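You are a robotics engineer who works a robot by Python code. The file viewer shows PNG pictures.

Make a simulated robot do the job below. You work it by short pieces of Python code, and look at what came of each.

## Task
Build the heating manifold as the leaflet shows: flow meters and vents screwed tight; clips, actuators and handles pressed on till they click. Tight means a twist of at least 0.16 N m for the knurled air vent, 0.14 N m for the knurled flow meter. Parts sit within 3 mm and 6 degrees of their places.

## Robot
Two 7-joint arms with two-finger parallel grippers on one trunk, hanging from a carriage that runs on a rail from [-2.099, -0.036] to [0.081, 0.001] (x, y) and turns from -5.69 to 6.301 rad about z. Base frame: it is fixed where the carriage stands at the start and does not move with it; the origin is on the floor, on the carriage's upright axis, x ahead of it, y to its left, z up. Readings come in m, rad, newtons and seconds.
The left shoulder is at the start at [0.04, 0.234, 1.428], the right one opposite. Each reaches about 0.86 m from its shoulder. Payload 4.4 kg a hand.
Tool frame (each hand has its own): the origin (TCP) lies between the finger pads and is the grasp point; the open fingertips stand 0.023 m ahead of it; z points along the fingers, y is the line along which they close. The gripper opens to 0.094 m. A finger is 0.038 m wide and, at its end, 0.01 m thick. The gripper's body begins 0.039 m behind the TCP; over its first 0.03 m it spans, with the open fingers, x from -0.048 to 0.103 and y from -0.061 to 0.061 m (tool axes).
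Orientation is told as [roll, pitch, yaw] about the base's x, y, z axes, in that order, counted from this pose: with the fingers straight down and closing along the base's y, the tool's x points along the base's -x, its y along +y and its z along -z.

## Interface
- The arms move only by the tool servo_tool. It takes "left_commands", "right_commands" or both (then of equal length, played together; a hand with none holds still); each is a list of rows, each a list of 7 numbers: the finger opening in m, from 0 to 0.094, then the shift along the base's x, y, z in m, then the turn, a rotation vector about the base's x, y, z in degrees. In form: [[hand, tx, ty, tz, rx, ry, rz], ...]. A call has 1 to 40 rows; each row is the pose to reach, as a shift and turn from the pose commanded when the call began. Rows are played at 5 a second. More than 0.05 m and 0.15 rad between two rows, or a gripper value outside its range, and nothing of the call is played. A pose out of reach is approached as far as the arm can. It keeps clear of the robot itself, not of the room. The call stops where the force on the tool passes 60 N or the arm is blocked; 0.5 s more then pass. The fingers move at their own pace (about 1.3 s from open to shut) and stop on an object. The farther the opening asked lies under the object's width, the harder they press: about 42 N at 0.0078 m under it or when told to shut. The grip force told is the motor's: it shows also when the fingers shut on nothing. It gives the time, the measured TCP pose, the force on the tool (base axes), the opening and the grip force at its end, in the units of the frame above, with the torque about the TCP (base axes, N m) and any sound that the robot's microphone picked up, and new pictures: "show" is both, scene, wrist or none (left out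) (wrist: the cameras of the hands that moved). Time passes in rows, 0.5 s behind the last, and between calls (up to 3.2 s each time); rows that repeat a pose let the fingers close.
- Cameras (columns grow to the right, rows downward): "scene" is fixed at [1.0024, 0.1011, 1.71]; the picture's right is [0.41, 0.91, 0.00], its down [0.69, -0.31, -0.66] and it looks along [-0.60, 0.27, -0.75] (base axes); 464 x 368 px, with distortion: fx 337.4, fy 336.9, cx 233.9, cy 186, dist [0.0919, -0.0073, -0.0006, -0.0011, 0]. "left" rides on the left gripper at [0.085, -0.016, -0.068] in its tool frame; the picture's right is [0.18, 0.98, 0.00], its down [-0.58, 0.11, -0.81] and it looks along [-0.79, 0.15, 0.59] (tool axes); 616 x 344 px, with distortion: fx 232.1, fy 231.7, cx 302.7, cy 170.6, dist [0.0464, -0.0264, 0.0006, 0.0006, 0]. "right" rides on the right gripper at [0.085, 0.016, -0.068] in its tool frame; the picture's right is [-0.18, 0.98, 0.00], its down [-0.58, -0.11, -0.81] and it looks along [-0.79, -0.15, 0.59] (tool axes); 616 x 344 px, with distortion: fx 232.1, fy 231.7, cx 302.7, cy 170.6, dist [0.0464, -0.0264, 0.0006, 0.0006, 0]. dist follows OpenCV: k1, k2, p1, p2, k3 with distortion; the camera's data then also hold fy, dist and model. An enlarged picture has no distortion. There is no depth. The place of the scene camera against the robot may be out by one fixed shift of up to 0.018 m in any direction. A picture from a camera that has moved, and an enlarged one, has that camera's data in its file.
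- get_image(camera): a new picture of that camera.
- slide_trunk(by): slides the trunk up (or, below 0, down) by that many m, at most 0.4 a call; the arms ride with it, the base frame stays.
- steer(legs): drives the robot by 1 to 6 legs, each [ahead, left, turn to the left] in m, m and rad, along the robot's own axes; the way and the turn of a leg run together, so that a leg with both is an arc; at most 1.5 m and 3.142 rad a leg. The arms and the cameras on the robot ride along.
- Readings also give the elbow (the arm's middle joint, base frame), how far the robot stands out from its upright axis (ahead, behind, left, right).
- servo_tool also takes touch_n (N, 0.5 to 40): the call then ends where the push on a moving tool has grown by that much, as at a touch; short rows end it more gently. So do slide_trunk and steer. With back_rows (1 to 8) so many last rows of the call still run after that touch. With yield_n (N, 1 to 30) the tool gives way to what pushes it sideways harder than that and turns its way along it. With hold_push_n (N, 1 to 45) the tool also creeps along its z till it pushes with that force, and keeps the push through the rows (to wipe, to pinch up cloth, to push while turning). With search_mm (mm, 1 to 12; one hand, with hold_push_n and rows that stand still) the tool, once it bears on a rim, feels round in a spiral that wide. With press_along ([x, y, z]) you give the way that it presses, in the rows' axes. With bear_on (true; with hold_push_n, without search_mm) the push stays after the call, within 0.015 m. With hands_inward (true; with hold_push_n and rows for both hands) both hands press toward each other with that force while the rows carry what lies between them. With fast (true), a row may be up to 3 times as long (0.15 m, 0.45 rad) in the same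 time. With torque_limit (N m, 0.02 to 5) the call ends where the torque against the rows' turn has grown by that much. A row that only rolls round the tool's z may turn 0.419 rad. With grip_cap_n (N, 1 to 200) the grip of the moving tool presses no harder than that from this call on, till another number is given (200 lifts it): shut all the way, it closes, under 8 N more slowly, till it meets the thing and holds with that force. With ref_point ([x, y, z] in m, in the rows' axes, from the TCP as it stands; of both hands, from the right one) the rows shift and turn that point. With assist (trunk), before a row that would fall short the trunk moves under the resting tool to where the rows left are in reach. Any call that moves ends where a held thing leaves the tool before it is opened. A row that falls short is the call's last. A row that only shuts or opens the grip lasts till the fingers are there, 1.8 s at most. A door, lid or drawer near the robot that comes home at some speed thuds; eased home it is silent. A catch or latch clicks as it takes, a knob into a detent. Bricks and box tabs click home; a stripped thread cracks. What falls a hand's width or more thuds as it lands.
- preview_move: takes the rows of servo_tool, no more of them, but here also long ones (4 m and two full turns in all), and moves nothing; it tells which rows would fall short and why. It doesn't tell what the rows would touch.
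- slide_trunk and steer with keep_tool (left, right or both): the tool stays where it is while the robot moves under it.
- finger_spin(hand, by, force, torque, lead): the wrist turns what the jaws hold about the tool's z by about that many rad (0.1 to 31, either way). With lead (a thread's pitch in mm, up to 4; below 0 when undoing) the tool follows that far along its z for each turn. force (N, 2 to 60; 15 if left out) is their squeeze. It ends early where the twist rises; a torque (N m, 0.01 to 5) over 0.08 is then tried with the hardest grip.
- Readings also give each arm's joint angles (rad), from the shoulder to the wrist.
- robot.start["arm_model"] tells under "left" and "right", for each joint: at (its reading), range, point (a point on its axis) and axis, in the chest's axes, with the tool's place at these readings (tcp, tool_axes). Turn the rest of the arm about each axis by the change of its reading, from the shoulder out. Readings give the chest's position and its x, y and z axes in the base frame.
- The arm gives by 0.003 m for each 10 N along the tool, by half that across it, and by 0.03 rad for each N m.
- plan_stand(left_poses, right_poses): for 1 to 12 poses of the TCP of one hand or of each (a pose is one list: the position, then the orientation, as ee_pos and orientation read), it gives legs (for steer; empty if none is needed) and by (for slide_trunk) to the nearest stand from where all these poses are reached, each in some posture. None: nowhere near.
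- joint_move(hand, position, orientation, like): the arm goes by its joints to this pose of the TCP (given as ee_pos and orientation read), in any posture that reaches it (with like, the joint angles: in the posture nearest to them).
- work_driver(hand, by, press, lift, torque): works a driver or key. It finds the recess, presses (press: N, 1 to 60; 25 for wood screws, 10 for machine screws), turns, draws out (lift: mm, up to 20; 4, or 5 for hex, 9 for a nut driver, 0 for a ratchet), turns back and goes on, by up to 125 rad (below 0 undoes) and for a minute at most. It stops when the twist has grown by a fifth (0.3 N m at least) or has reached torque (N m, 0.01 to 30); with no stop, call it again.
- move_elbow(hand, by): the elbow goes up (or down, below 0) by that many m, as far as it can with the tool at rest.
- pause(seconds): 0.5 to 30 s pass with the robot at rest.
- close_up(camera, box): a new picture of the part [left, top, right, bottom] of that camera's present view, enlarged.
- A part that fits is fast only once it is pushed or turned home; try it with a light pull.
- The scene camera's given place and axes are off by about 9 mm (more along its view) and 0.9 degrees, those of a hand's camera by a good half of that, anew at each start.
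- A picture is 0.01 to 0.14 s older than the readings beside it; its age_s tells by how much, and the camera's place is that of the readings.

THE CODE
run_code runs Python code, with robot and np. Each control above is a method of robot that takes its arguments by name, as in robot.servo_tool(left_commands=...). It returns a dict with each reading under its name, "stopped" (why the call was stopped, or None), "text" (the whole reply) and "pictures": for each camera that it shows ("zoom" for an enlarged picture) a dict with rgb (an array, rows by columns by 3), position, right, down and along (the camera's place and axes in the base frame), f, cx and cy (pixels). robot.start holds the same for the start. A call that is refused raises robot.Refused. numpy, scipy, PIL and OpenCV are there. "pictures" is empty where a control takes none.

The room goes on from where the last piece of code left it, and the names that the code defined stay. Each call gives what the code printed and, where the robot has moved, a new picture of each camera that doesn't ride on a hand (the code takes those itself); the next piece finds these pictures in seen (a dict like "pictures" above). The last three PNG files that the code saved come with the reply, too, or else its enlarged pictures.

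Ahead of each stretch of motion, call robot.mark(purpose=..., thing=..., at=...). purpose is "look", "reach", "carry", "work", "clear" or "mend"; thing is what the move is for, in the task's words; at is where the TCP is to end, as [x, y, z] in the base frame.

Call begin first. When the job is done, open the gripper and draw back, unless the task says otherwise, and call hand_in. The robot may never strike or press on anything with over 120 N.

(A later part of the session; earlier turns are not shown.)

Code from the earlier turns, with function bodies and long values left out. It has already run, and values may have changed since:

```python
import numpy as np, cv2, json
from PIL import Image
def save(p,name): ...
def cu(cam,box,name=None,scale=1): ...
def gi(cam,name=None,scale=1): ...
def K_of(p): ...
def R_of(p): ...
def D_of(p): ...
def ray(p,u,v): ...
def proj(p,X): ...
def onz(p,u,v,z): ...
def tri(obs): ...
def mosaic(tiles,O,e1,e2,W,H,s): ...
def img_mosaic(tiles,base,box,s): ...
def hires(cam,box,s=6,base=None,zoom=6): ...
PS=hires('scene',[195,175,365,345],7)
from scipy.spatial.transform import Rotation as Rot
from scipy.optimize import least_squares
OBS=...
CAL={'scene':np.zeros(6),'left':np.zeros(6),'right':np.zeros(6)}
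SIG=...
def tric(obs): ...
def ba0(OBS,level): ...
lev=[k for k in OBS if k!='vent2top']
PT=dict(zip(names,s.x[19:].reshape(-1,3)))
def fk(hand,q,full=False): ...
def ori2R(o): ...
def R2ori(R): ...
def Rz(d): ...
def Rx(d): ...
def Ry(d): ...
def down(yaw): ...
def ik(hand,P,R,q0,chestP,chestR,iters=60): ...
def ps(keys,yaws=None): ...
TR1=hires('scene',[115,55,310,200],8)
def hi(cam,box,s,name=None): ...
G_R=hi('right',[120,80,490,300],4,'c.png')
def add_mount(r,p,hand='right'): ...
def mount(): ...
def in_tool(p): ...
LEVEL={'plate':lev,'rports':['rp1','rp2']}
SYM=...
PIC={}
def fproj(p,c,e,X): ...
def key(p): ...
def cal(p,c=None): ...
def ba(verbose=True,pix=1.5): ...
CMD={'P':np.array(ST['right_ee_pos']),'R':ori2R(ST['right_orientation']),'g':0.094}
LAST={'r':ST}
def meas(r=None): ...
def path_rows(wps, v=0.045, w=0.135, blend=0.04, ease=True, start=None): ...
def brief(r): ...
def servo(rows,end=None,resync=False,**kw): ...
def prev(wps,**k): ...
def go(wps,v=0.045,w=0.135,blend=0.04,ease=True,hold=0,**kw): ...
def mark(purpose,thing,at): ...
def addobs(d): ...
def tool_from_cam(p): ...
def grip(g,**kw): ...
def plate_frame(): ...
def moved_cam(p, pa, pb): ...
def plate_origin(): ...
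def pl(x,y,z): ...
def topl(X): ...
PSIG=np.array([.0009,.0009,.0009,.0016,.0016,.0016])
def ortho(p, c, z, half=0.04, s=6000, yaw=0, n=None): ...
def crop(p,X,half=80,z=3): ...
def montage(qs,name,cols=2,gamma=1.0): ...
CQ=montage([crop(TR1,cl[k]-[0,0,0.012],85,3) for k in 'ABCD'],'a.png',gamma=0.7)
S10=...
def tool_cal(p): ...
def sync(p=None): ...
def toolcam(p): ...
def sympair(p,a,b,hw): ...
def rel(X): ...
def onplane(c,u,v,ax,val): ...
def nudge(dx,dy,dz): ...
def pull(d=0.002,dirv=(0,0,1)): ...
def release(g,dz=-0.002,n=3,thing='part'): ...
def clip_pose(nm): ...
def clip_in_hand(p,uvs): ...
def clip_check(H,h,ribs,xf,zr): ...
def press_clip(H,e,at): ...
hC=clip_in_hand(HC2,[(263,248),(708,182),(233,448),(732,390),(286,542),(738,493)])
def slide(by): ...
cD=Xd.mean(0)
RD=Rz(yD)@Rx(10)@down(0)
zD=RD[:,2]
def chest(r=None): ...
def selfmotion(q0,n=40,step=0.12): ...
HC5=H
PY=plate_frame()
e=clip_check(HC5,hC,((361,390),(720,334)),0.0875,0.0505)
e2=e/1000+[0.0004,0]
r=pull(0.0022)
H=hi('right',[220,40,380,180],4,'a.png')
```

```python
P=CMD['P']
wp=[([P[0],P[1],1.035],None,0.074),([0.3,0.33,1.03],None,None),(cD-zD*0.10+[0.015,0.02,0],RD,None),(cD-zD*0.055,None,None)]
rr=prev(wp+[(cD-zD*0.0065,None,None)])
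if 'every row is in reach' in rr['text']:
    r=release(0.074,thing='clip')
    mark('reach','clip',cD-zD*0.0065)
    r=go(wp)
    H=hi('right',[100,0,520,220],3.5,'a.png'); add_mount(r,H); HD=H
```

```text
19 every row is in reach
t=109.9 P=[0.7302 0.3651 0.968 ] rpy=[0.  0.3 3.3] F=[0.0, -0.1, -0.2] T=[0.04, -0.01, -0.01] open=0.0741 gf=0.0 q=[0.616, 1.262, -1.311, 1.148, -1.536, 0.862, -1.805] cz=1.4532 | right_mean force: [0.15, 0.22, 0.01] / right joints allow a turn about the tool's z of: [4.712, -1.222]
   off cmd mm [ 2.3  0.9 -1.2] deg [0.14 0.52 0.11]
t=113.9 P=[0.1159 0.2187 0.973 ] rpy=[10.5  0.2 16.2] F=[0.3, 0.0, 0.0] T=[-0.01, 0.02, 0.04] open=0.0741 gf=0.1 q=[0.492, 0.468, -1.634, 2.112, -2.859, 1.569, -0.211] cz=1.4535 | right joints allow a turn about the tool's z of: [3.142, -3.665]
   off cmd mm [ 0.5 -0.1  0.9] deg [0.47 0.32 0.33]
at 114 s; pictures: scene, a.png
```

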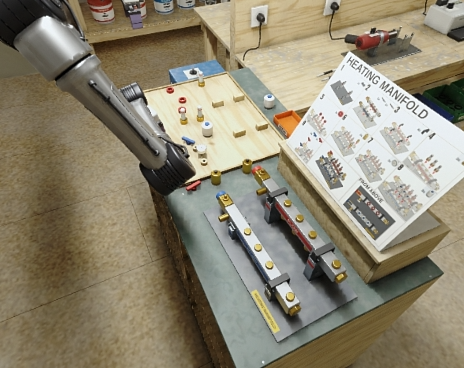

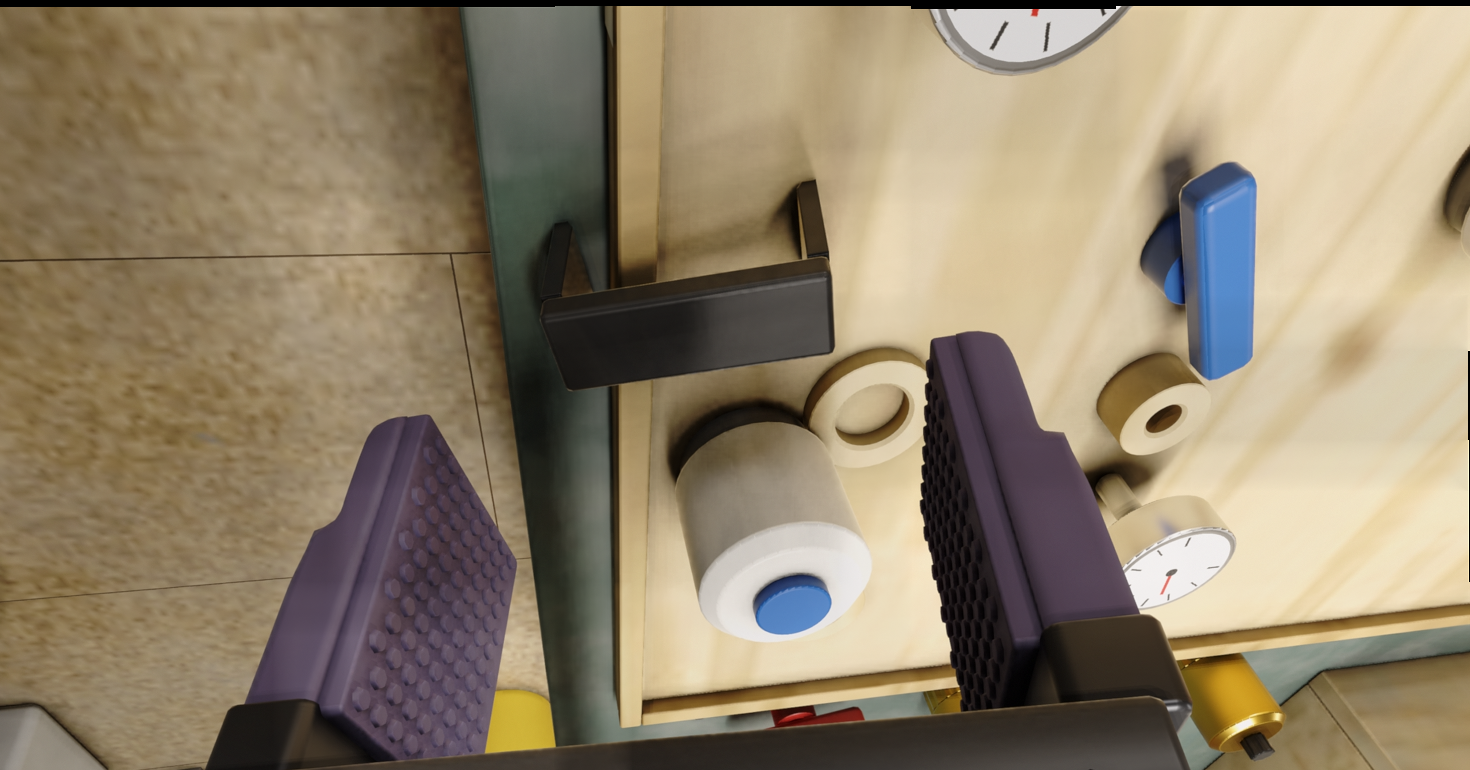

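```python
addobs({'cD1':[(CQ[3],568,777),(HD,540,321)],'cD2':[(CQ[3],870,575),(HD,831,274)],'cD3':[(CQ[3],933,635),(HD,834,351)],'cD4':[(CQ[3],633,840),(HD,570,391)],'act2':[(HD,793,607)],'th2':[(HD,1171,573),(TR1,691,739)]})
LEVEL['th']=['th1','th2']
s=ba(); PY=plate_frame(); PO=plate_origin()
cD,RD=clip_pose('cD')
Pg,Rg=sync(HD); print(cD,Pg,PT['act2'],PT['th1'],PT['th2'])
r=go([(cD-RD[:,2]*0.03,RD,None),(cD-RD[:,2]*0.0065,None,None)],v=0.02)
r=grip(0.0)
H=hi('right',[200,60,400,220],5,'a.png'); add_mount(r,H); HD2=H
```

```text
scene [15.4 -0.3 -7.3] [-0.07  0.34 -0.41] sd [1.6 1.8 1.6] [0.08 0.08 0.07]
left [3.4 0.4 4.3] [-0.33  0.24 -0.24] sd [1.2 1.3 1.4] [0.13 0.12 0.11]
right [  0.7  -1.1 -10.2] [-0.01  0.53  0.05] sd [0.3 0.6 0.8] [0.1  0.08 0.05]
cost 78.2 rms px 0.73 sym [[18.5, 47.6, 23.0], [-18.5, 47.7, 23.2]]
  big P4 scene 1123 838 [ 0.6 -4.2]
pic max 2.21
[[0.1108, 0.2006, 0.9125], [0.0967, 0.251, 0.9218], [0.1127, 0.2556, 0.9215], [0.1269, 0.2057, 0.912]] 0.05289963029156721 [10.2  0.  15.8]
[0.11178409 0.22822827 0.91694708] [0.11613222 0.21916662 0.97243936] [0.16780121 0.2527877  0.93999708] [0.04512832 0.26880934 0.92713571] [0.18468402 0.37072818 0.92705542]
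t=115.3 P=[0.1123 0.2286 0.9214] rpy=[10.  0. 16.] F=[0.5, -0.4, 0.3] T=[0.01, 0.02, 0.01] open=0.0741 gf=0.1 q=[0.49, 0.438, -1.667, 1.944, -2.862, 1.435, -0.215] cz=1.4537 | right joints allow a turn about the tool's z of: [3.142, -3.665]
   off cmd mm [ 0.2  1.5 -1.9] deg [-0.2  -0.06  0.19]
t=116.7 P=[0.1126 0.2283 0.9214] rpy=[ 9.9  0.  16. ] F=[0.2, -0.4, -0.2] T=[-0.05, 0.04, 0.02] open=0.0533 gf=41.2 q=[0.489, 0.438, -1.667, 1.944, -2.862, 1.435, -0.216] cz=1.4537 | right_mean force: [-0.05, 0.16, 0.04] / right joints allow a turn about the tool's z of: [3.142, -3.665]
   off cmd mm [ 0.5  1.2 -1.9] deg [-0.31 -0.09  0.19]
at 117 s; pictures: scene, a.png
```

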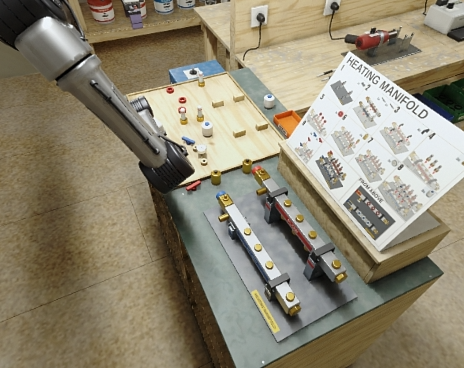

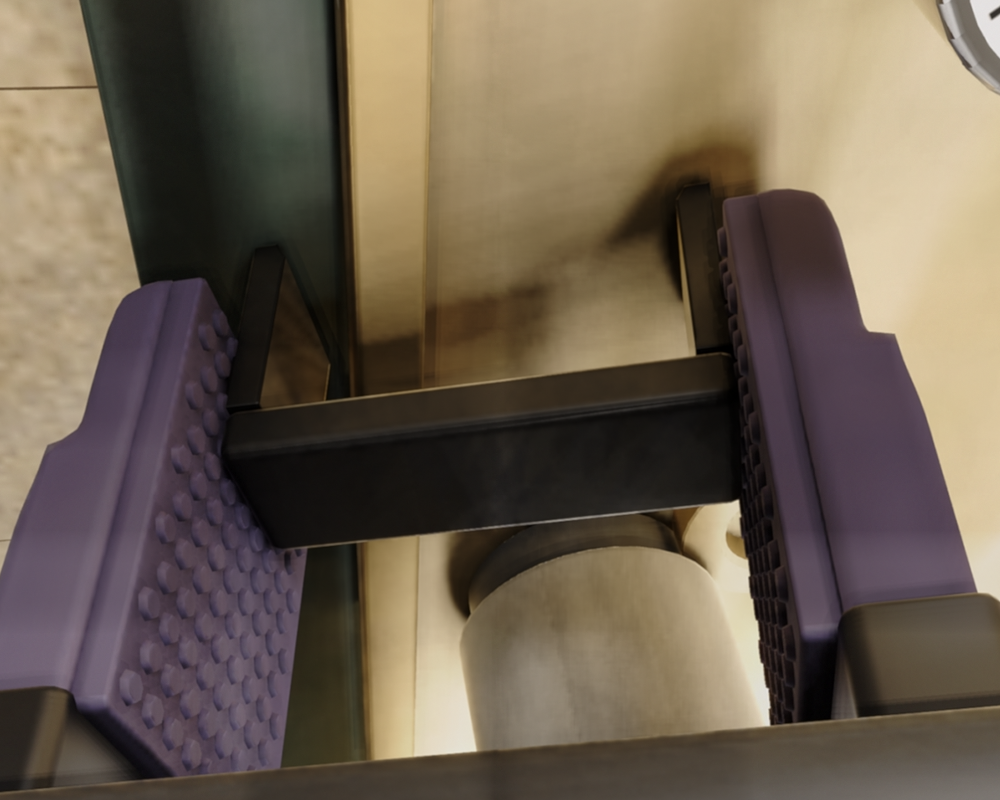

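```python
hD=clip_in_hand(HD2,[(254,249),(709,183),(224,455),(734,394),(275,549),(740,500)])
sync(HD2); P=CMD['P']
t=pl(-0.100+0.0005+hD[0],0.0,0.099)
wp=[(P-RD[:,2]*0.105,None,0.0),([0.3,0.32,1.04],down(PY),None),([t[0],t[1],1.04],None,None),(t,None,None)]
rr=prev(wp)
if 'every row is in reach' in rr['text']:
    mark('carry','clip',pl(-0.1,0.0,0.08))
    r=go(wp)
    H=hi('right',[160,0,560,220],4,'a.png'); add_mount(r,H); HD3=H
```

```text
in hand [ 1.17 -0.19  5.12  2.16] [ 4.  2. -8. -0. -4.  5.  5. -1.  0. -0.  2. -5.]
15 every row is in reach
t=120.1 P=[0.5325 0.3546 0.9846] rpy=[ 0.1 -0.2  3.5] F=[0.6, 0.0, -0.5] T=[-0.02, -0.03, -0.04] open=0.0533 gf=42.1 q=[0.623, 1.267, -1.353, 1.773, -2.033, 0.967, -1.016] cz=1.4549 | right joints allow a turn about the tool's z of: [4.014, -1.92]
   off cmd mm [ 0.9  0.7 -1.4] deg [ 0.07 -0.23  0.04]
at 120 s; pictures: scene, a.png
```

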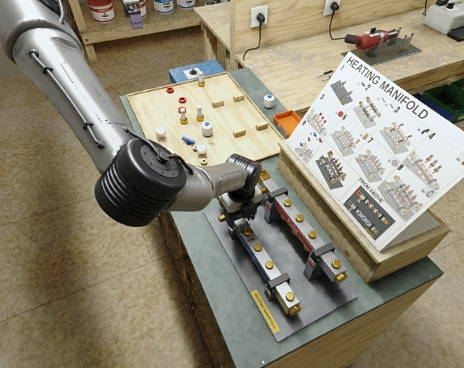

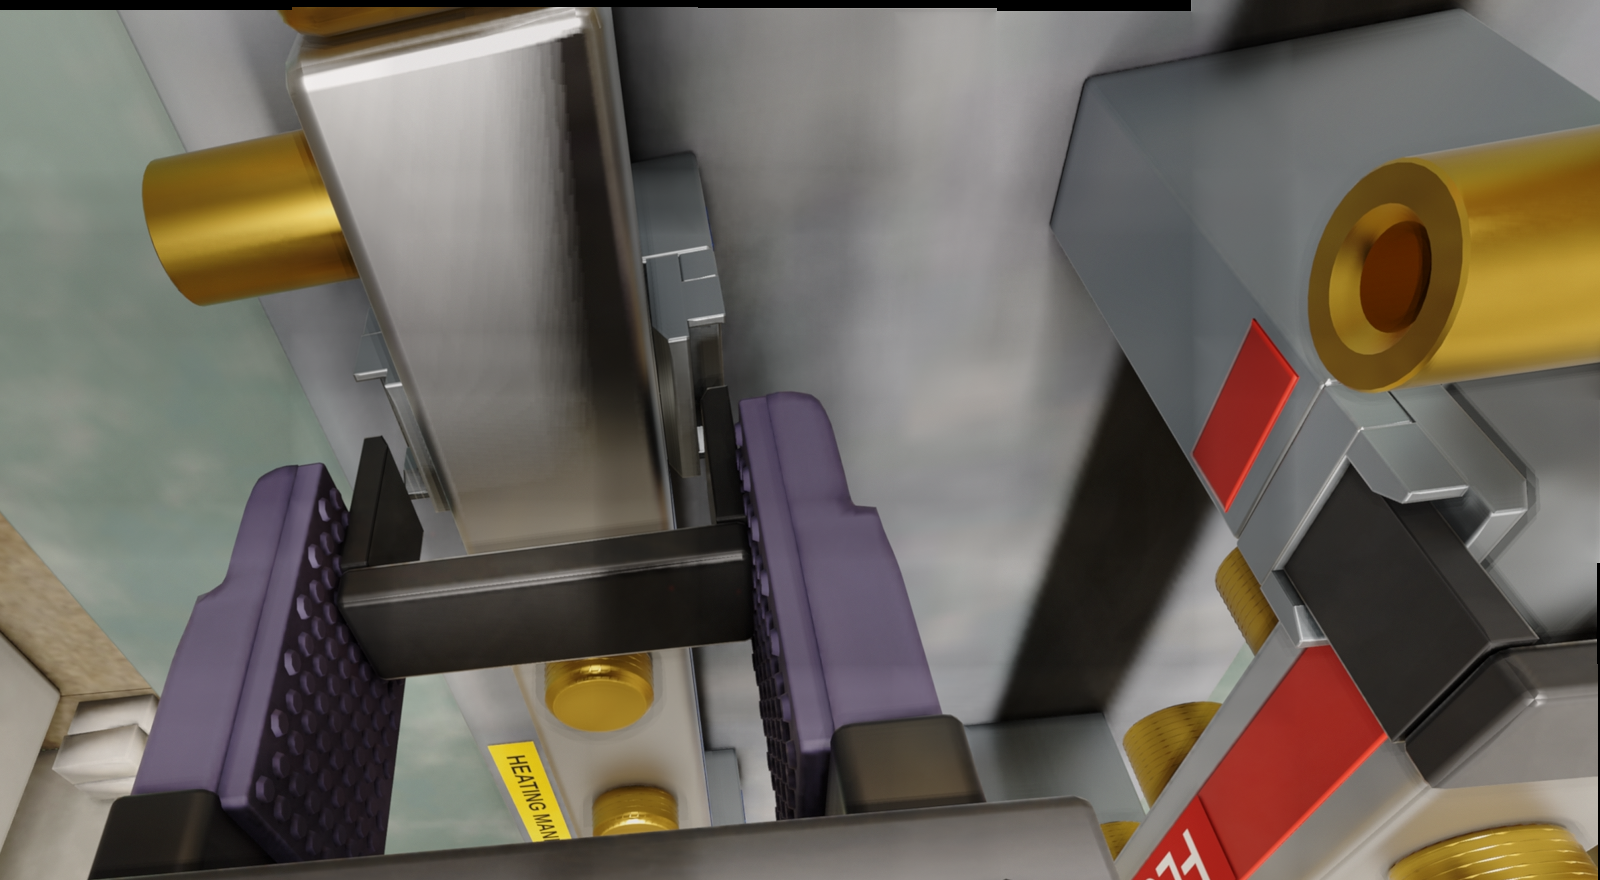

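```python
addobs({'Y1':[(HD3,488,745)],'Y2':[(HD3,534,741)],'B1c':[(HD3,695,151)],'B1sc':[(HD3,707,247)],'R1a':[(HD3,1086,78)],'R1b':[(HD3,1050,226),(PS,515,345)],'R1c':[(HD3,1464,9)],'Rpock':[(HD3,1389,277),(S10,438,264)]})
LEVEL['plate']=lev+['R2c','B2c','R1c','B1c','R1b']
s=ba(); PY=plate_frame(); PO=plate_origin(); print(topl(PT['Rpock'])*1000)
e=clip_check(HD3,hD,((354,376),(723,316)),-0.1125,0.0505); print(e)
if np.abs(e).max()<3.5:
    Pg,Rg=sync(HD3)
    mark('work','clip',pl(-0.1,0.0,0.078))
    e2=e/1000+[0.0004,0]
    r=go([(nudge(e2[0],e2[1],-0.003),down(PY),0.0),(nudge(e2[0],e2[1],-0.031),None,0.0)],v=0.004,blend=0.002,touch_n=25)
    print(topl(meas()[0])*1000)
    if 'snap' in r['text']:
        r=pull(0.0022); print(topl(meas()[0])*1000)
    H=hi('right',[220,40,380,180],4,'a.png')
```

```text
scene [15.8  0.4 -6.7] [-0.04  0.32 -0.4 ] sd [1.6 1.7 1.5] [0.08 0.08 0.07]
left [3.9 0.2 4.5] [-0.37  0.19 -0.24] sd [1.2 1.3 1.4] [0.13 0.12 0.11]
right [  0.7  -1.  -10.2] [0.   0.54 0.04] sd [0.3 0.6 0.8] [0.09 0.08 0.05]
cost 85.2 rms px 0.76 sym [[18.5, 47.6, 22.9], [-18.5, 47.7, 23.2]]
  big P4 scene 1123 838 [ 0.8 -4.5]
pic max 2.18
[-138.06976509   77.91011434   99.01164654]
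tool [-97.6   0.   97.2] [-97.4   0.5  97.4] [ 0.   -0.19  3.44]
ribs [-112.5  -27.8   50.5] [-112.5   27.4   50.5]
clip [-98.7   0.   77.2]
[-1.33206119 -0.21852145]
t=122.6 P=[0.5318 0.3532 0.9661] rpy=[-0.3  0.1  3.4] F=[0.9, 2.1, -0.4] T=[-0.01, -0.06, -0.01] open=0.0533 gf=42.2 q=[0.602, 1.234, -1.358, 1.723, -2.039, 0.942, -1.028] cz=1.4546 | right joints allow a turn about the tool's z of: [4.189, -1.92] / heard: snap / stopped in row 10 (right hand): the force on the tool changed by as much as was asked; the commanded pose now lies on the row's line, as far along as the tool got
   off cmd mm [0. 0. 0.] deg [0. 0. 0.]
[-98.18290863  -0.80593542  78.93877128]
t=123.3 P=[0.5318 0.3532 0.9661] rpy=[-0.3  0.1  3.4] F=[1.7, 3.0, -6.2] T=[0.04, 0.0, 0.02] open=0.0533 gf=41.9 q=[0.602, 1.234, -1.358, 1.723, -2.039, 0.941, -1.028] cz=1.4547 | right joints allow a turn about the tool's z of: [4.189, -1.92]
   off cmd mm [ 0.   0.  -2.2] deg [0. 0. 0.]
[-98.18290863  -0.80593542  78.93877128]
at 123 s; pictures: scene, a.png
```

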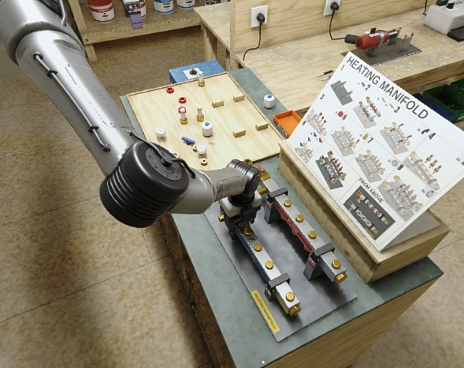

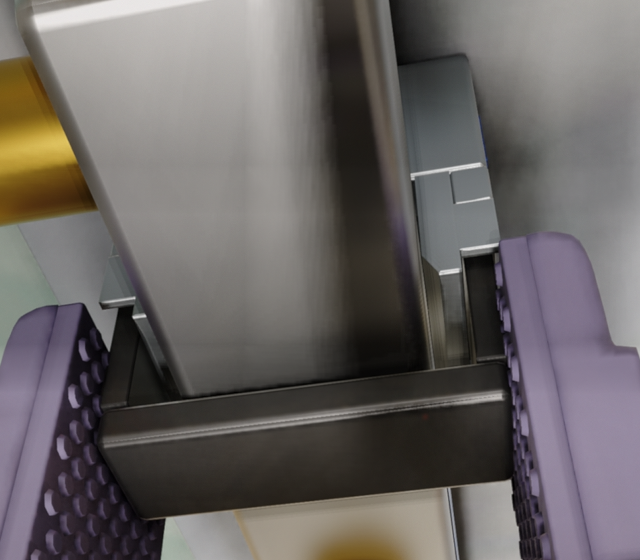

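```python
print(PT['fm1'],PT['fm2'],PT['fm3'])
P=CMD['P']
g=np.array([PT['fm2'][0],PT['fm2'][1],PT['fm2'][2]-0.032])
wp=[([P[0],P[1],1.04],None,0.074),([0.25,0.40,1.04],None,0.05),([g[0],g[1],1.03],down(PY),None),(g+[0,0,0.02],None,None),(g,None,None)]
rr=prev(wp)
if 'every row is in reach' in rr['text']:
    r=release(0.074,thing='clip')
    mark('reach','flow meter',g)
    r=go(wp,v=0.04)
    H=hi('right',[200,40,400,220],5,'a.png'); add_mount(r,H); HF=H
    S11=hi('scene',[195,155,365,345],7)
```

```text
[-0.22568446  0.52484224  0.94944593] [-0.00571202  0.43638114  0.94928633] [-0.01392719  0.37312323  0.94935178]
18 every row is in reach
t=124.3 P=[0.5311 0.3543 0.9649] rpy=[0.2 0.1 3.4] F=[0.0, 0.0, 0.7] T=[-0.01, -0.04, 0.0] open=0.0742 gf=0.1 q=[0.599, 1.236, -1.356, 1.726, -2.046, 0.932, -1.023] cz=1.4549 | right_mean force: [-0.03, 0.8, -0.35] / right joints allow a turn about the tool's z of: [4.189, -1.92]
   off cmd mm [-0.7  1.1 -1.4] deg [ 0.51  0.03 -0.06]
t=128.6 P=[-0.0072  0.435   0.9178] rpy=[0.2 0.  3.6] F=[-0.2, 0.4, -0.2] T=[0.01, 0.0, -0.01] open=0.05 gf=0.0 q=[0.759, -0.023, -1.487, 1.101, -2.356, 1.304, -0.44] cz=1.4553 | right joints allow a turn about the tool's z of: [3.665, -2.793]
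   off cmd mm [-1.5 -1.4  0.5] deg [0.23 0.01 0.14]
at 129 s; pictures: scene, a.png
```

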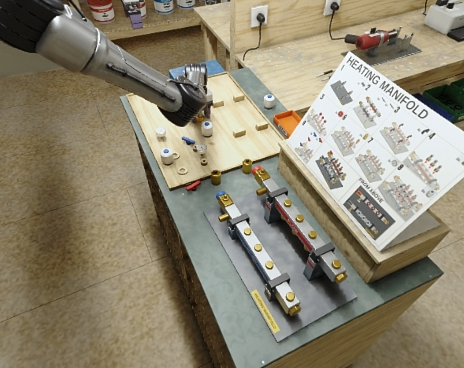

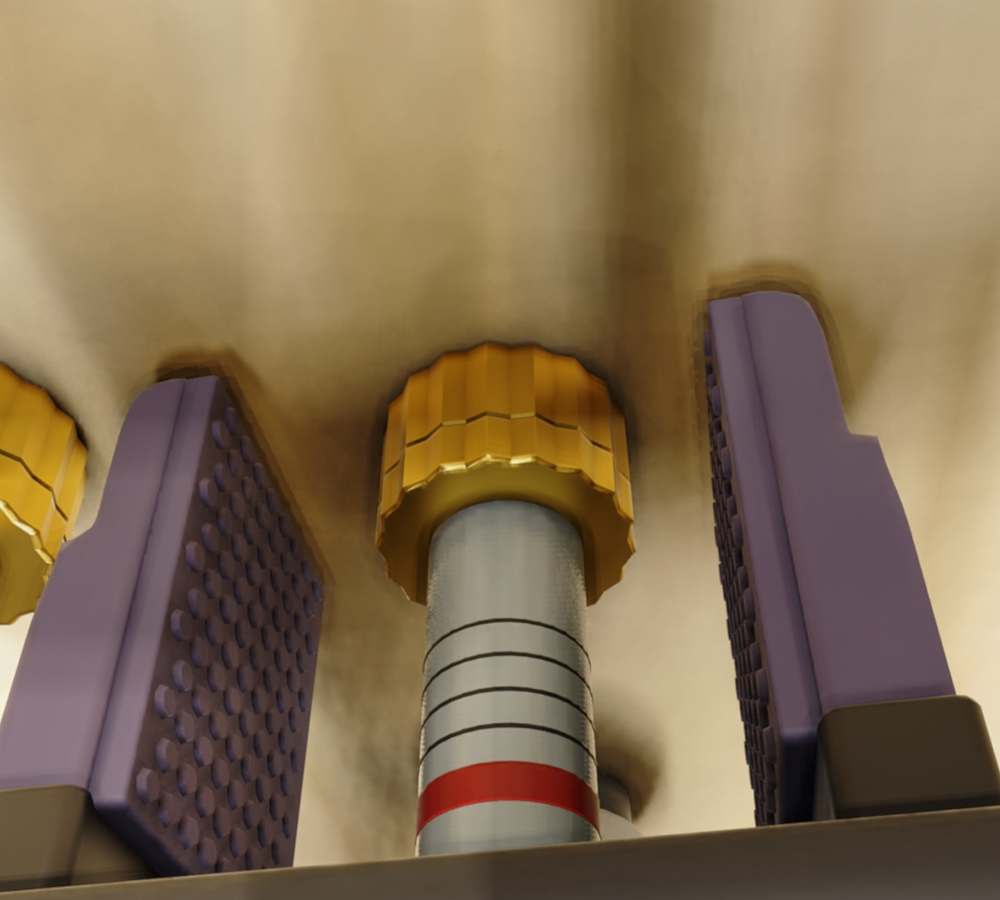

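```python
def cyl_dir(g,L,Rr):
    # silhouette points left/right of an upright cylinder -> bearing and sin(half angle), in the xy plane of g's frame
    def az(pts): 
        a=[np.arctan2(*(-ray(g,*uv)[1::-1])) for uv in pts]; return np.array(a)
    a,b=az(L),az(Rr); 
    return (a.mean()+b.mean())/2,np.sin(abs(a.mean()-b.mean())/2),np.degrees(a).round(2),np.degrees(b).round(2)
def cyl_xy(g,L,Rr,r):
    b,sn,a1,a2=cyl_dir(g,L,Rr); d=r/sn
    return g['position'][:2]-d*np.array([np.cos(b),np.sin(b)]),a1,a2
g_=toolcam(HF); print(g_['position'])
for r_ in (0.007,0.0075,0.008): print(r_,cyl_xy(g_,[(428,560),(421,720),(415,850)],[(583,560),(593,720),(601,835)],r_))
for r_ in (0.0135,0.014,0.0145): print(r_,cyl_xy(g_,[(387,410),(375,535)],[(625,415),(635,545)],r_))
Pt,Rt=tool_from_cam(HF); print(Pt,meas()[0],(Rt.T@(PT['fm2']-(Pt+meas()[0])/2)*1000).round(1))
def zat(g,uv,x):
    d=ray(g,*uv); return (g['position']+d*(x-g['position'][0])/d[0])*1000
print(zat(g_,(490,341),0.0135),zat(g_,(487,458),0.0135),zat(g_,(490,414),0.0135),zat(g_,(505,501),0.007))
```

```text
[ 0.09354981  0.01881095 -0.07345883]
0.007 (array([0.01528457, 0.00446758]), array([15.47, 15.42, 15.4 ]), array([5.42, 5.34, 5.26]))
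0.0075 (array([0.0096942 , 0.00344306]), array([15.47, 15.42, 15.4 ]), array([5.42, 5.34, 5.26]))
0.008 (array([0.00410383, 0.00241853]), array([15.47, 15.42, 15.4 ]), array([5.42, 5.34, 5.26]))
0.0135 (array([0.00392411, 0.00228649]), array([18.92, 19.01]), array([1.87, 1.99]))
0.014 (array([0.00060464, 0.00167447]), array([18.92, 19.01]), array([1.87, 1.99]))
0.0145 (array([-0.00271483,  0.00106245]), array([18.92, 19.01]), array([1.87, 1.99]))
[-0.00711858  0.43579709  0.9174685 ] [-0.0072  0.435   0.9178] [ -1.5   1.  -31.7]
[13.5         2.40297536 28.56641663] [13.5         2.20583558 10.60358682] [13.5         2.47242916 16.95359687] [ 7.          2.81759042 10.72975961]
at 129 s; pictures: none, as the robot has not moved
```

```python
sync(HF)
r=servo([[0,0.001,0.0011,0,0,0,0]])
H=hi('right',[200,40,400,220],5,'a.png'); add_mount(r,H); HF2=H
sync(HF2); P=CMD['P']
t=pl(0.0552,0.120,0.1256+0.0286+0.007)
wp=[([P[0],P[1],1.04],None,0.0),([0.3,0.45,1.09],None,None),([t[0],t[1],1.09],down(PY),None),(t,None,None)]
rr=prev(wp)
if 'every row is in reach' in rr['text'] and r['right_opening']>0.02:
    mark('carry','flow meter',t-[0,0,0.012])
    r=go(wp)
    H=hi('right',[40,0,440,220],4,'b.png'); add_mount(r,H); HF3=H
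```

```text
t=129.6 P=[-0.0061  0.4361  0.9174] rpy=[0.3 0.  3.6] F=[-0.7, 0.0, 0.4] T=[-0.01, 0.01, 0.02] open=0.0281 gf=42.1 q=[0.761, -0.021, -1.487, 1.101, -2.354, 1.302, -0.442] cz=1.4553 | right joints allow a turn about the tool's z of: [3.665, -2.793]
   off cmd mm [ 0.1 -0.4 -0.2] deg [ 0.07 -0.02  0.04]
21 every row is in reach
t=134.3 P=[0.6777 0.4851 1.0471] rpy=[0.3 0.  3.6] F=[-0.6, 0.2, -0.2] T=[0.0, -0.01, -0.01] open=0.028 gf=41.7 q=[0.815, 1.114, -1.141, 1.115, -1.742, 1.194, -1.677] cz=1.4539 | right joints allow a turn about the tool's z of: [4.712, -1.222]
   off cmd mm [-0.   2.2 -1.3] deg [0.29 0.02 0.14]
at 134 s; pictures: scene, a.png, b.png
```

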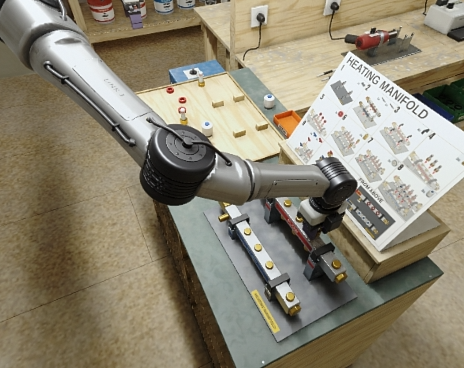

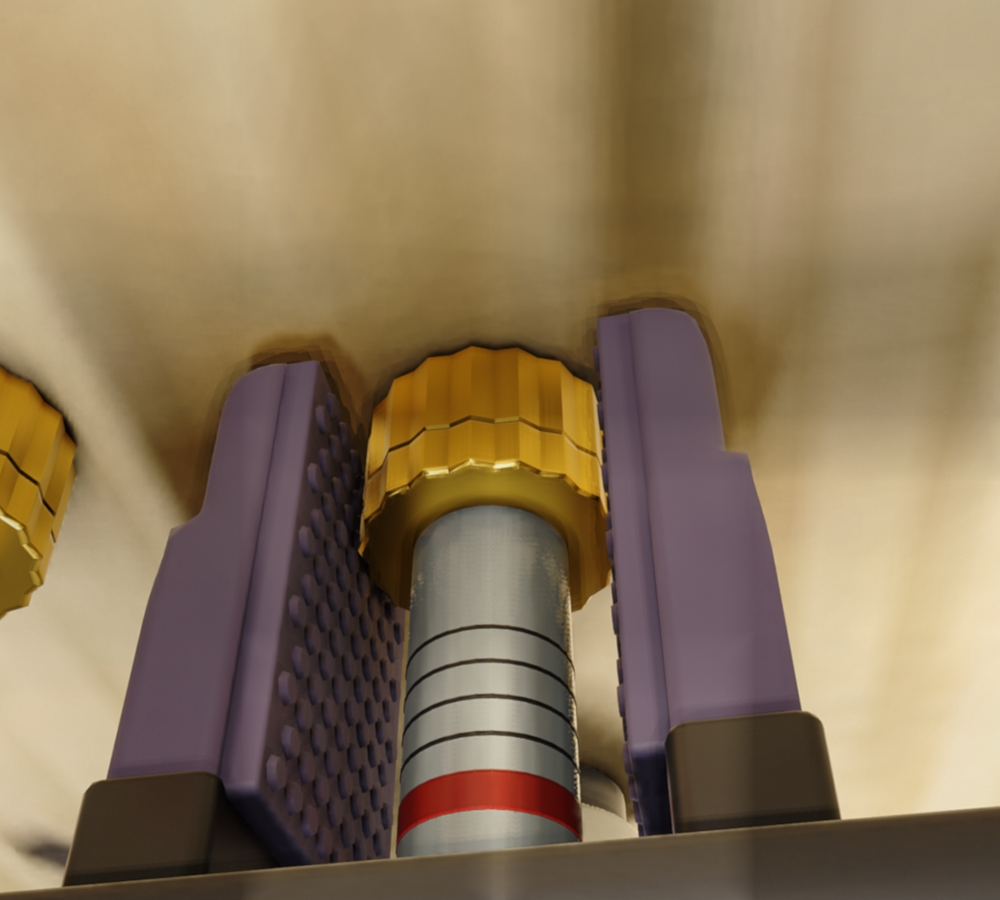

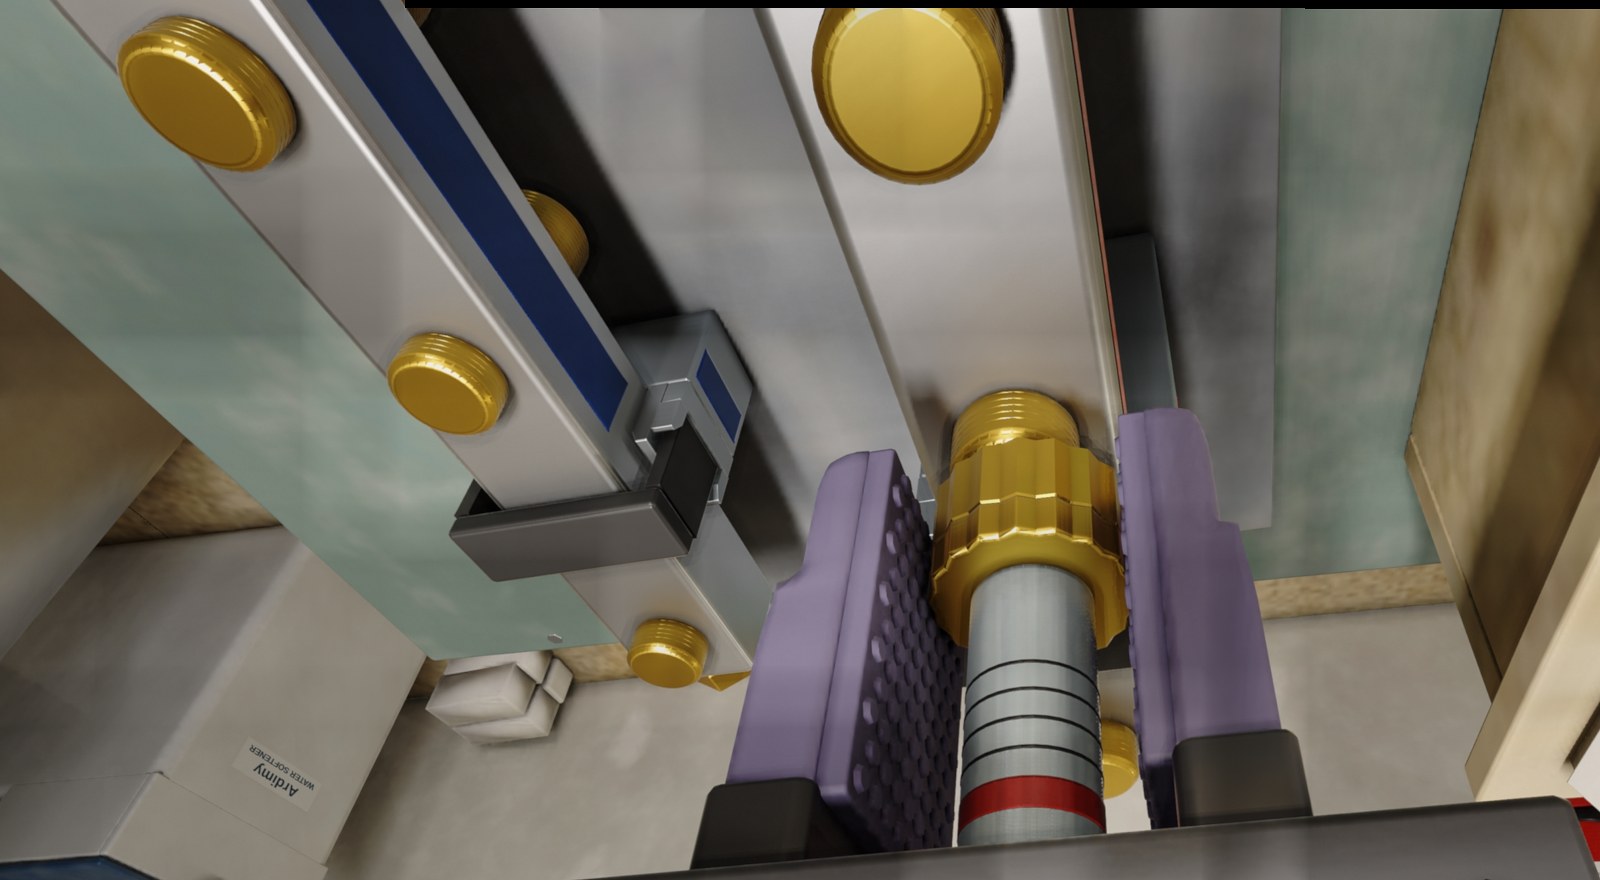

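```python
RAD={k:0.0085 for k in ['rp1','rp2','rp3','bp1','bp2','bp3','bp4','Bp1','Bp2','Bp3','Bp4','Rp1','Rp2','Rp3','Rp4','ring1','ring2','ring3']}
RAD.update({k:0.007 for k in ['fm1','fm2','fm3','act1','act2','act3']})
def ba(verbose=True,pix=1.5):
    from scipy.sparse import lil_matrix
    names=list(OBS); X0=np.array([PT[k] if k in PT else tric(OBS[k])[0] for k in names])
    cams=['scene','left','right']
    keys=sorted({key(p) for k in names for p,_,_ in OBS[k] if p['cam']!='scene'})
    GT=in_tool(G_R); GT.pop('_R',None)
    S0_=[]
    for a,b,pr in SYM:
        g=cal(GT,CAL['right']); da=ray(g,*a); db=ray(g,*b); M=np.diag([1,-1,1.])
        A=np.stack([M@da,-db],1); tt=np.linalg.lstsq(A,g['position']-M@g['position'],rcond=None)[0]
        S0_.append(g['position']+tt[1]*db)
    nk=len(keys); o1=18; o2=o1+6*nk; o3=o2+3*len(names)
    x0=np.r_[np.concatenate([CAL[c] for c in cams]),np.concatenate([PIC.get(k,np.zeros(6)) for k in keys]),X0.ravel(),np.ravel(S0_)]
    kidx={k:i for i,k in enumerate(keys)}; nidx={k:i for i,k in enumerate(names)}
    rows=[(nidx[k],p,u,v,cams.index(p['cam']),kidx.get(key(p),-1),RAD.get(k,0)) for k in names for p,u,v in OBS[k]]
    pi=np.array([r[0] for r in rows]); ci=np.array([r[4] for r in rows]); ki=np.array([r[5] for r in rows]); rad=np.array([r[6] for r in rows])
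    RR=np.array([R_of(r[1]) for r in rows]); PP=np.array([r[1]['position'] for r in rows]); FF=np.array([[r[1]['f'],r[1].get('fy',r[1]['f'])] for r in rows]); CC=np.array([[r[1]['cx'],r[1]['cy']] for r in rows]); UV=np.array([[r[2],r[3]] for r in rows],float)
    ah=RR[:,:,2]*[1,1,0]; Z=np.einsum('ni,ni->n',X0[pi]-PP,RR[:,:,2]); bias=-(rad**2/Z)[:,None]*ah
    lv=[[nidx[k] for k in ks if k in nidx] for ks in LEVEL.values()]
    sa=np.array([a for a,b,pr in SYM],float); sb=np.array([b for a,b,pr in SYM],float); spr=np.array([pr for a,b,pr in SYM if pr is not None])
    RG=R_of(GT)
    def f(x):
        C=x[:18].reshape(3,6); E=np.vstack([x[o1:o2].reshape(-1,6),np.zeros((1,6))]); X=x[o2:o3].reshape(-1,3); S=x[o3:].reshape(-1,3)
        d=C[ci]+E[ki]
        pos=PP+np.einsum('nij,nj->ni',RR,d[:,:3]); R2=RR@Rot.from_rotvec(d[:,3:]).as_matrix()
        xc=np.einsum('ni,nij->nj',X[pi]+bias-pos,R2)
        r=[((FF*xc[:,:2]/xc[:,2:]+CC-UV)/pix).ravel()]
        for ix in lv:
            z=X[ix,2]; r.append((z-z.mean())/0.0003)
        gp=GT['position']+RG@C[2,:3]; gR=RG@Rot.from_rotvec(C[2,3:]).as_matrix()
        for SS,uv in ((S*[1,-1,1],sa),(S,sb)):
            xc=(SS-gp)@gR; r.append(((GT['f']*xc[:,:2]/xc[:,2:]+[GT['cx'],GT['cy']]-uv)/2.).ravel())
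        r.append(((S[:2]-spr)/0.0008).ravel())
        for i,c in enumerate(cams): r.append(C[i]/SIG[c])
        r.append((E[:-1]/PSIG).ravel())
        return np.concatenate(r)
    s=least_squares(f,x0,x_scale=0.001,loss='soft_l1',f_scale=2.0,max_nfev=12)
    for i,c in enumerate(cams): CAL[c]=s.x[6*i:6*i+6]
    for k,i in kidx.items(): PIC[k]=s.x[o1+6*i:o1+6*i+6]
    PT.update(dict(zip(names,s.x[o2:o3].reshape(-1,3))))
    res=f(s.x)[:2*len(rows)].reshape(-1,2)*pix
    global PY,PO
    PY=plate_frame(); PO=plate_origin()
    if verbose:
        print('right',(CAL['right'][:3]*1000).round(1),np.degrees(CAL['right'][3:]).round(2),'cost',round(s.cost,1),'rms',res.std().round(2),'PY',round(PY,2),'PO',PO.round(4))
        for r_,e in zip(rows,res):
            if np.abs(e).max()>5: print('  big',names[r_[0]],r_[1]['cam'],r_[2],r_[3],e.round(1))
    return s
def shw(*ks):
    print({k:(topl(PT[k])*1000).round(1).tolist() for k in ks})
addobs({'B2c':[(HF3,714,310)],'B2sc':[(HF3,688,379)],'R2c':[(HF3,1152,232)],'P4':[(HF3,1271,527)],'Bp2':[(HF3,198,107)],'Bp3':[(HF3,444,396)],'Bp4':[(HF3,665,665)],'Rp2':[(HF3,907,92),(S10,731,437)]})
LEVEL['Rp']=['Rp1','Rp2','Rp3','Rp4']
s=ba(); shw('Bp1','Bp2','Bp3','Bp4','Rp1','Rp2','Rp3','Rp4')
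Pt,Rt=tool_cal(HF3); print('tool',(topl(Pt)*1000).round(1),(topl(meas()[0])*1000).round(1),np.degrees(R2ori(Rt)).round(2))
g_=toolcam(HF2)
print(cyl_xy(g_,[(413,565),(404,720),(397,850)],[(568,565),(576,720),(582,835)],0.0084),cyl_xy(toolcam(HF),[(428,560),(421,720),(415,850)],[(583,560),(593,720),(601,835)],0.0084)[0])
print(zat(g_,(475,346),0.0143),zat(g_,(472,463),0.0143))
c=cal(HF3); print('port3 near base',onplane(c,1012,390,2,0.1156), 'edges',onplane(c,953,440,0,0.0555),onplane(c,1079,440,0,0.0555))
# did the bars shift when clipped?
for S_ in (S10,S11):
    q=montage([crop(S_,PT[k],40,3) for k in ('Rp1','Rp3','Rp4','Bp4')],'a.png' if S_ is S10 else 'b.png',cols=4)
```

```text
right [  0.5  -1.1 -10.4] [-0.04  0.56  0.04] cost 92.6 rms 0.79 PY 3.42 PO [0.6297 0.3598 0.8872]
{'Bp1': [-53.4, 0.3, 74.4], 'Bp2': [1.3, 0.3, 74.5], 'Bp3': [56.2, 0.6, 74.3], 'Bp4': [146.3, 0.3, 75.0], 'Rp1': [-53.8, 120.0, 125.9], 'Rp2': [0.7, 119.6, 126.1], 'Rp3': [55.5, 120.0, 126.1], 'Rp4': [145.0, 119.6, 126.1]}
tool [ 55.2 122.6 160.2] [ 55.4 122.2 159.9] [0.3  0.2  3.62]
(array([-1.34340156e-04, -9.23385598e-05]), array([16.4 , 16.39, 16.35]), array([6.38, 6.32, 6.28])) [-0.00011016  0.0015898 ]
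[14.3         0.86046727 27.22007841] [14.3         0.7998638   9.43791645]
port3 near base [ 45.6 121.2 115.6] edges [ 55.5 109.3 112.5] [ 55.5 129.9 117.2]
at 134 s; pictures: a.png, b.png
```

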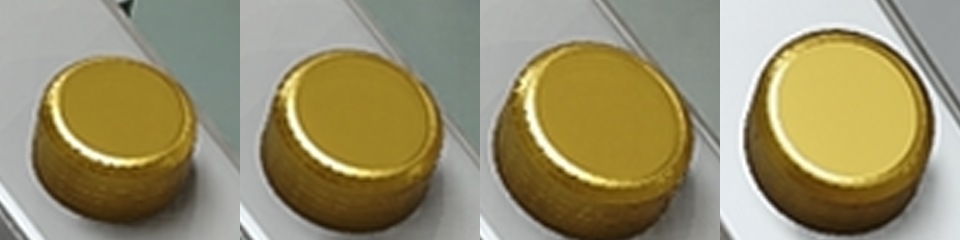

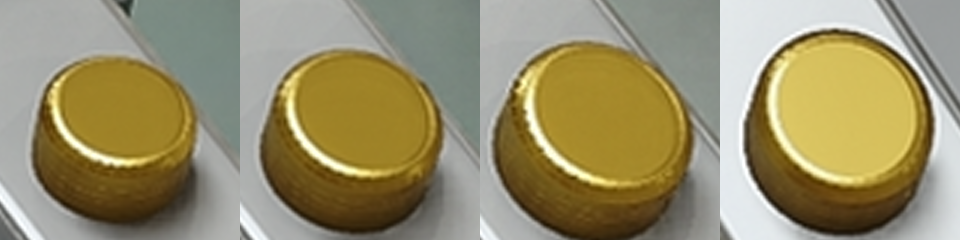

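```python
def seat(H,target,hx,depth,touch=5,v=0.003,g=0.0,R=None,first=0.002):
    Pt,Rt=tool_cal(H); Pg,Rg=sync(H)
    X=Pt+Rt@[hx,0,0.028]
    e=Rz(-PY)@(np.array(target)-X); print('corr mm',(e*1000).round(1))
    Rn=down(np.degrees(R2ori(Rg))[2]) if R is None else R
    e[:2]+=(Rz(-PY)@((Rt-Rn)@[hx,0,0.028]))[:2]
    r=go([(nudge(e[0],e[1],-first),Rn,g),(nudge(e[0],e[1],-depth),None,g)],v=v,blend=0.0015,touch_n=touch)
    print((topl(meas()[0])*1000).round(1)); return r
r=seat(HF3,pl(0.0555,0.1199,0.126),0.0,0.016)
H=hi('right',[220,60,380,200],5,'a.png')
```

```text
corr mm [ 0.4 -2.9 -6.2]
t=136.0 P=[0.6788 0.4819 1.0413] rpy=[-0.1  0.3  2.9] F=[-0.3, 1.1, -0.9] T=[0.04, 0.05, -0.04] open=0.028 gf=42.0 q=[0.803, 1.112, -1.141, 1.107, -1.735, 1.189, -1.677] cz=1.4539 | right joints allow a turn about the tool's z of: [4.712, -1.222] / stopped in row 6 (right hand): the force on the tool changed by as much as was asked; the commanded pose now lies on the row's line, as far along as the tool got
   off cmd mm [0. 0. 0.] deg [0. 0. 0.]
[ 56.3 118.9 154.1]
at 136 s; pictures: scene, a.png
```

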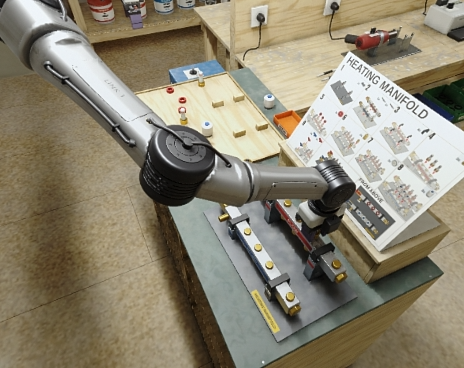

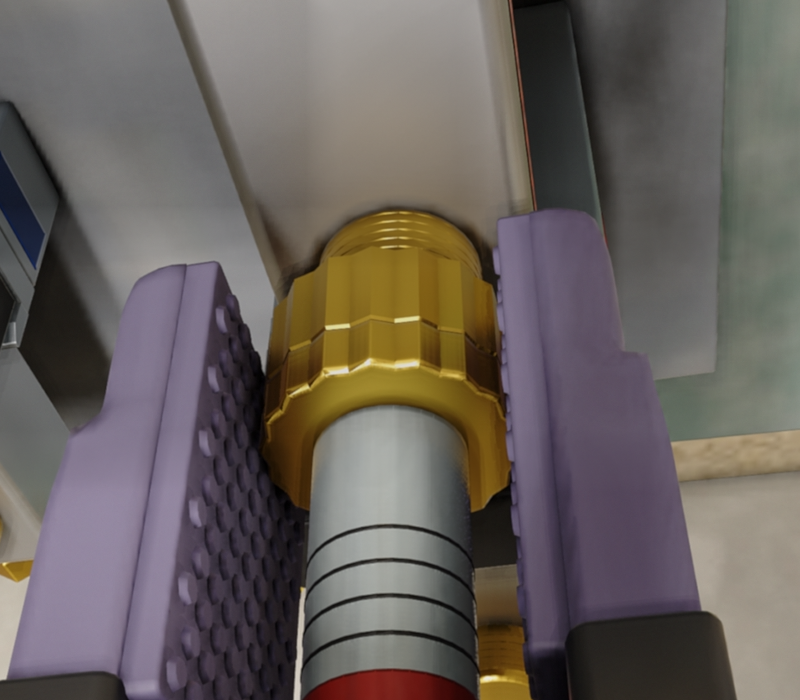

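```python
def draw_circ(p,g,cs,name):
    im=p['rgb'].copy(); th=np.linspace(0,2*np.pi,90)
    for (c,r_,col) in cs:
        X=np.array(c)+np.stack([r_*np.cos(th),r_*np.sin(th),0*th],1)
        for u,v in proj(g,X): cv2.circle(im,(int(round(u)),int(round(v))),1,col,-1)
    Image.fromarray(im).save(name)
def fit_circ(g,pts,z,r_,c0=(0,0)):
    X=[]
    for uv in pts:
        d=ray(g,*uv); X.append((g['position']+d*(z-g['position'][2])/d[2])[:2])
    X=np.array(X); s=least_squares(lambda c:np.linalg.norm(X-c,axis=1)-r_,c0,x_scale=1e-3); return (s.x*1000).round(2),(s.fun*1000).round(2)
g_=toolcam(H)
print(fit_circ(g_,[(400,209),(360,218),(335,237),(440,217),(468,238)],0.0383,0.0103))
print(fit_circ(g_,[(383,247),(330,257),(293,283),(440,256),(480,281)],0.0283,0.0141))
draw_circ(H,g_,[((0,0,0.0383),0.0103,(255,0,0)),((0,0,0.0283),0.0143,(0,255,0)),((0,0,0.0103),0.0143,(0,255,255))],'a.png')
```

```text
(array([-0.01,  1.04]), array([ 0.12,  0.03, -0.16,  0.05, -0.17]))
(array([-0.79, -0.67]), array([ 0.02,  0.1 , -0.13,  0.04, -0.09]))
at 136 s; pictures: a.png
```

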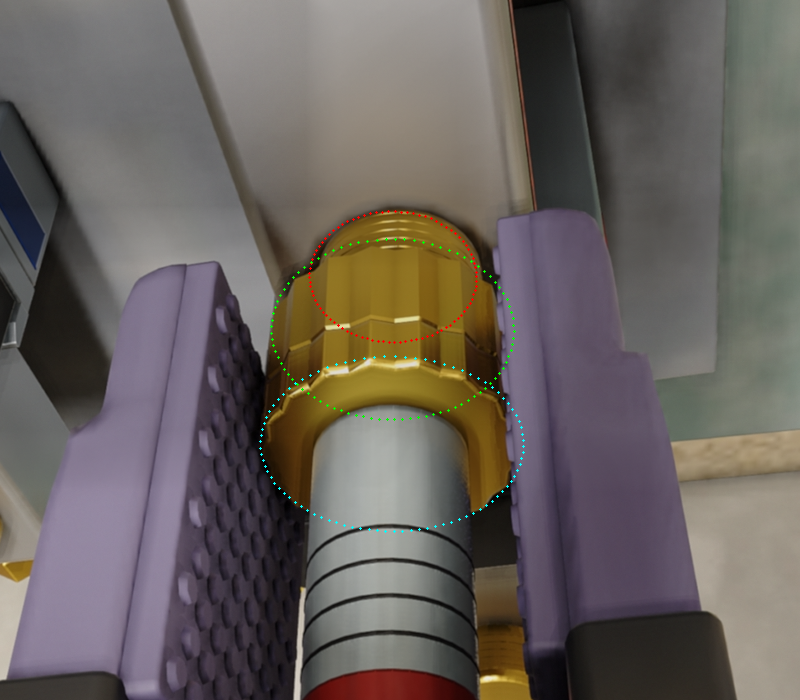

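```python
r=go([(nudge(-0.0004,0.0014,0.0),None,0.0),(nudge(-0.0004,0.0014,-0.008),None,0.0)],v=0.002,blend=0.0005,touch_n=8)
print((topl(meas()[0])*1000).round(1))
H=hi('right',[220,60,380,200],5); g_=toolcam(H)
draw_circ(H,g_,[((0,0,0.0383),0.0103,(255,0,0)),((0,0,0.0273),0.0143,(0,255,0))],'a.png')
```

```text
t=137.5 P=[0.6785 0.4839 1.0409] rpy=[-0.1  0.3  3. ] F=[-3.0, 0.9, 1.6] T=[0.03, 0.08, 0.01] open=0.028 gf=42.1 q=[0.805, 1.107, -1.141, 1.101, -1.737, 1.189, -1.677] cz=1.4539 | right joints allow a turn about the tool's z of: [4.712, -1.222] / stopped in row 5 (right hand): the force on the tool changed by as much as was asked; the commanded pose now lies on the row's line, as far along as the tool got
   off cmd mm [0. 0. 0.] deg [0. 0. 0.]
[ 56.1 120.9 153.7]
at 138 s; pictures: scene, a.png
```

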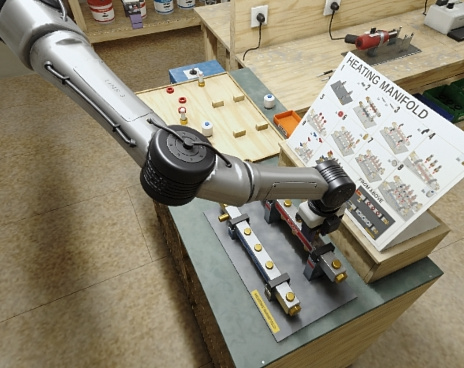

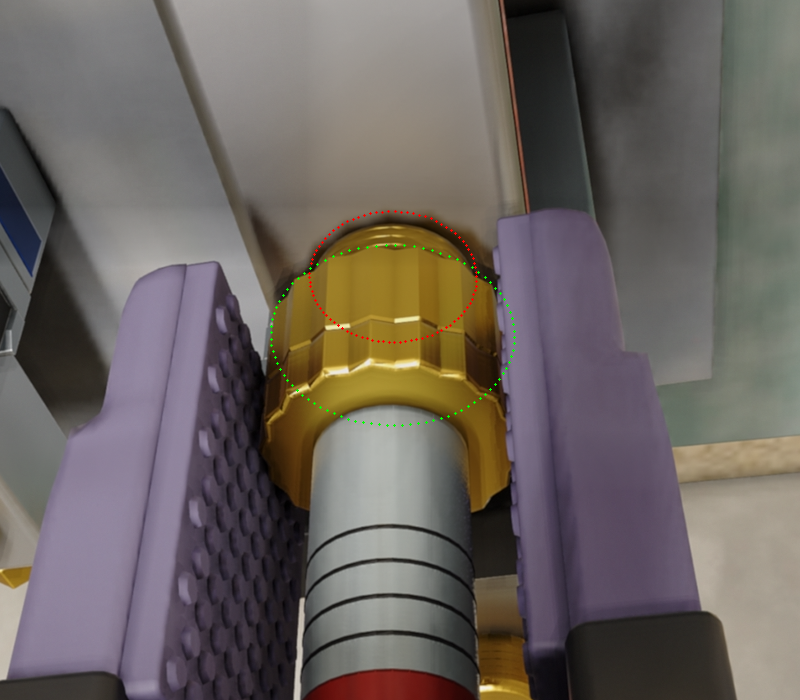

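```python
mark('work','flow meter',pl(0.0555,0.12,0.146))
r=robot.finger_spin(hand='right',by=28,force=15,torque=0.2,lead=1.7); LAST['r']=r; brief(r); sync()
print((topl(meas()[0])*1000).round(1))
H=hi('right',[200,40,400,220],5,'a.png')
```

```text
t=195.8 P=[0.6781 0.4827 1.0333] rpy=[  0.1  -0.9 -67.5] F=[-0.6, 1.3, 0.6] T=[0.02, -0.02, 0.03] open=0.0283 gf=11.6 q=[0.74, 1.079, -1.037, 1.084, -1.803, 1.218, -0.454] cz=1.4539 | heard: pop / fingers rolled: 16.93 / strokes: 7 / stopped: it has come off its thread and is still held
[ 55.7 119.7 146.1]
at 196 s; pictures: scene, a.png
```

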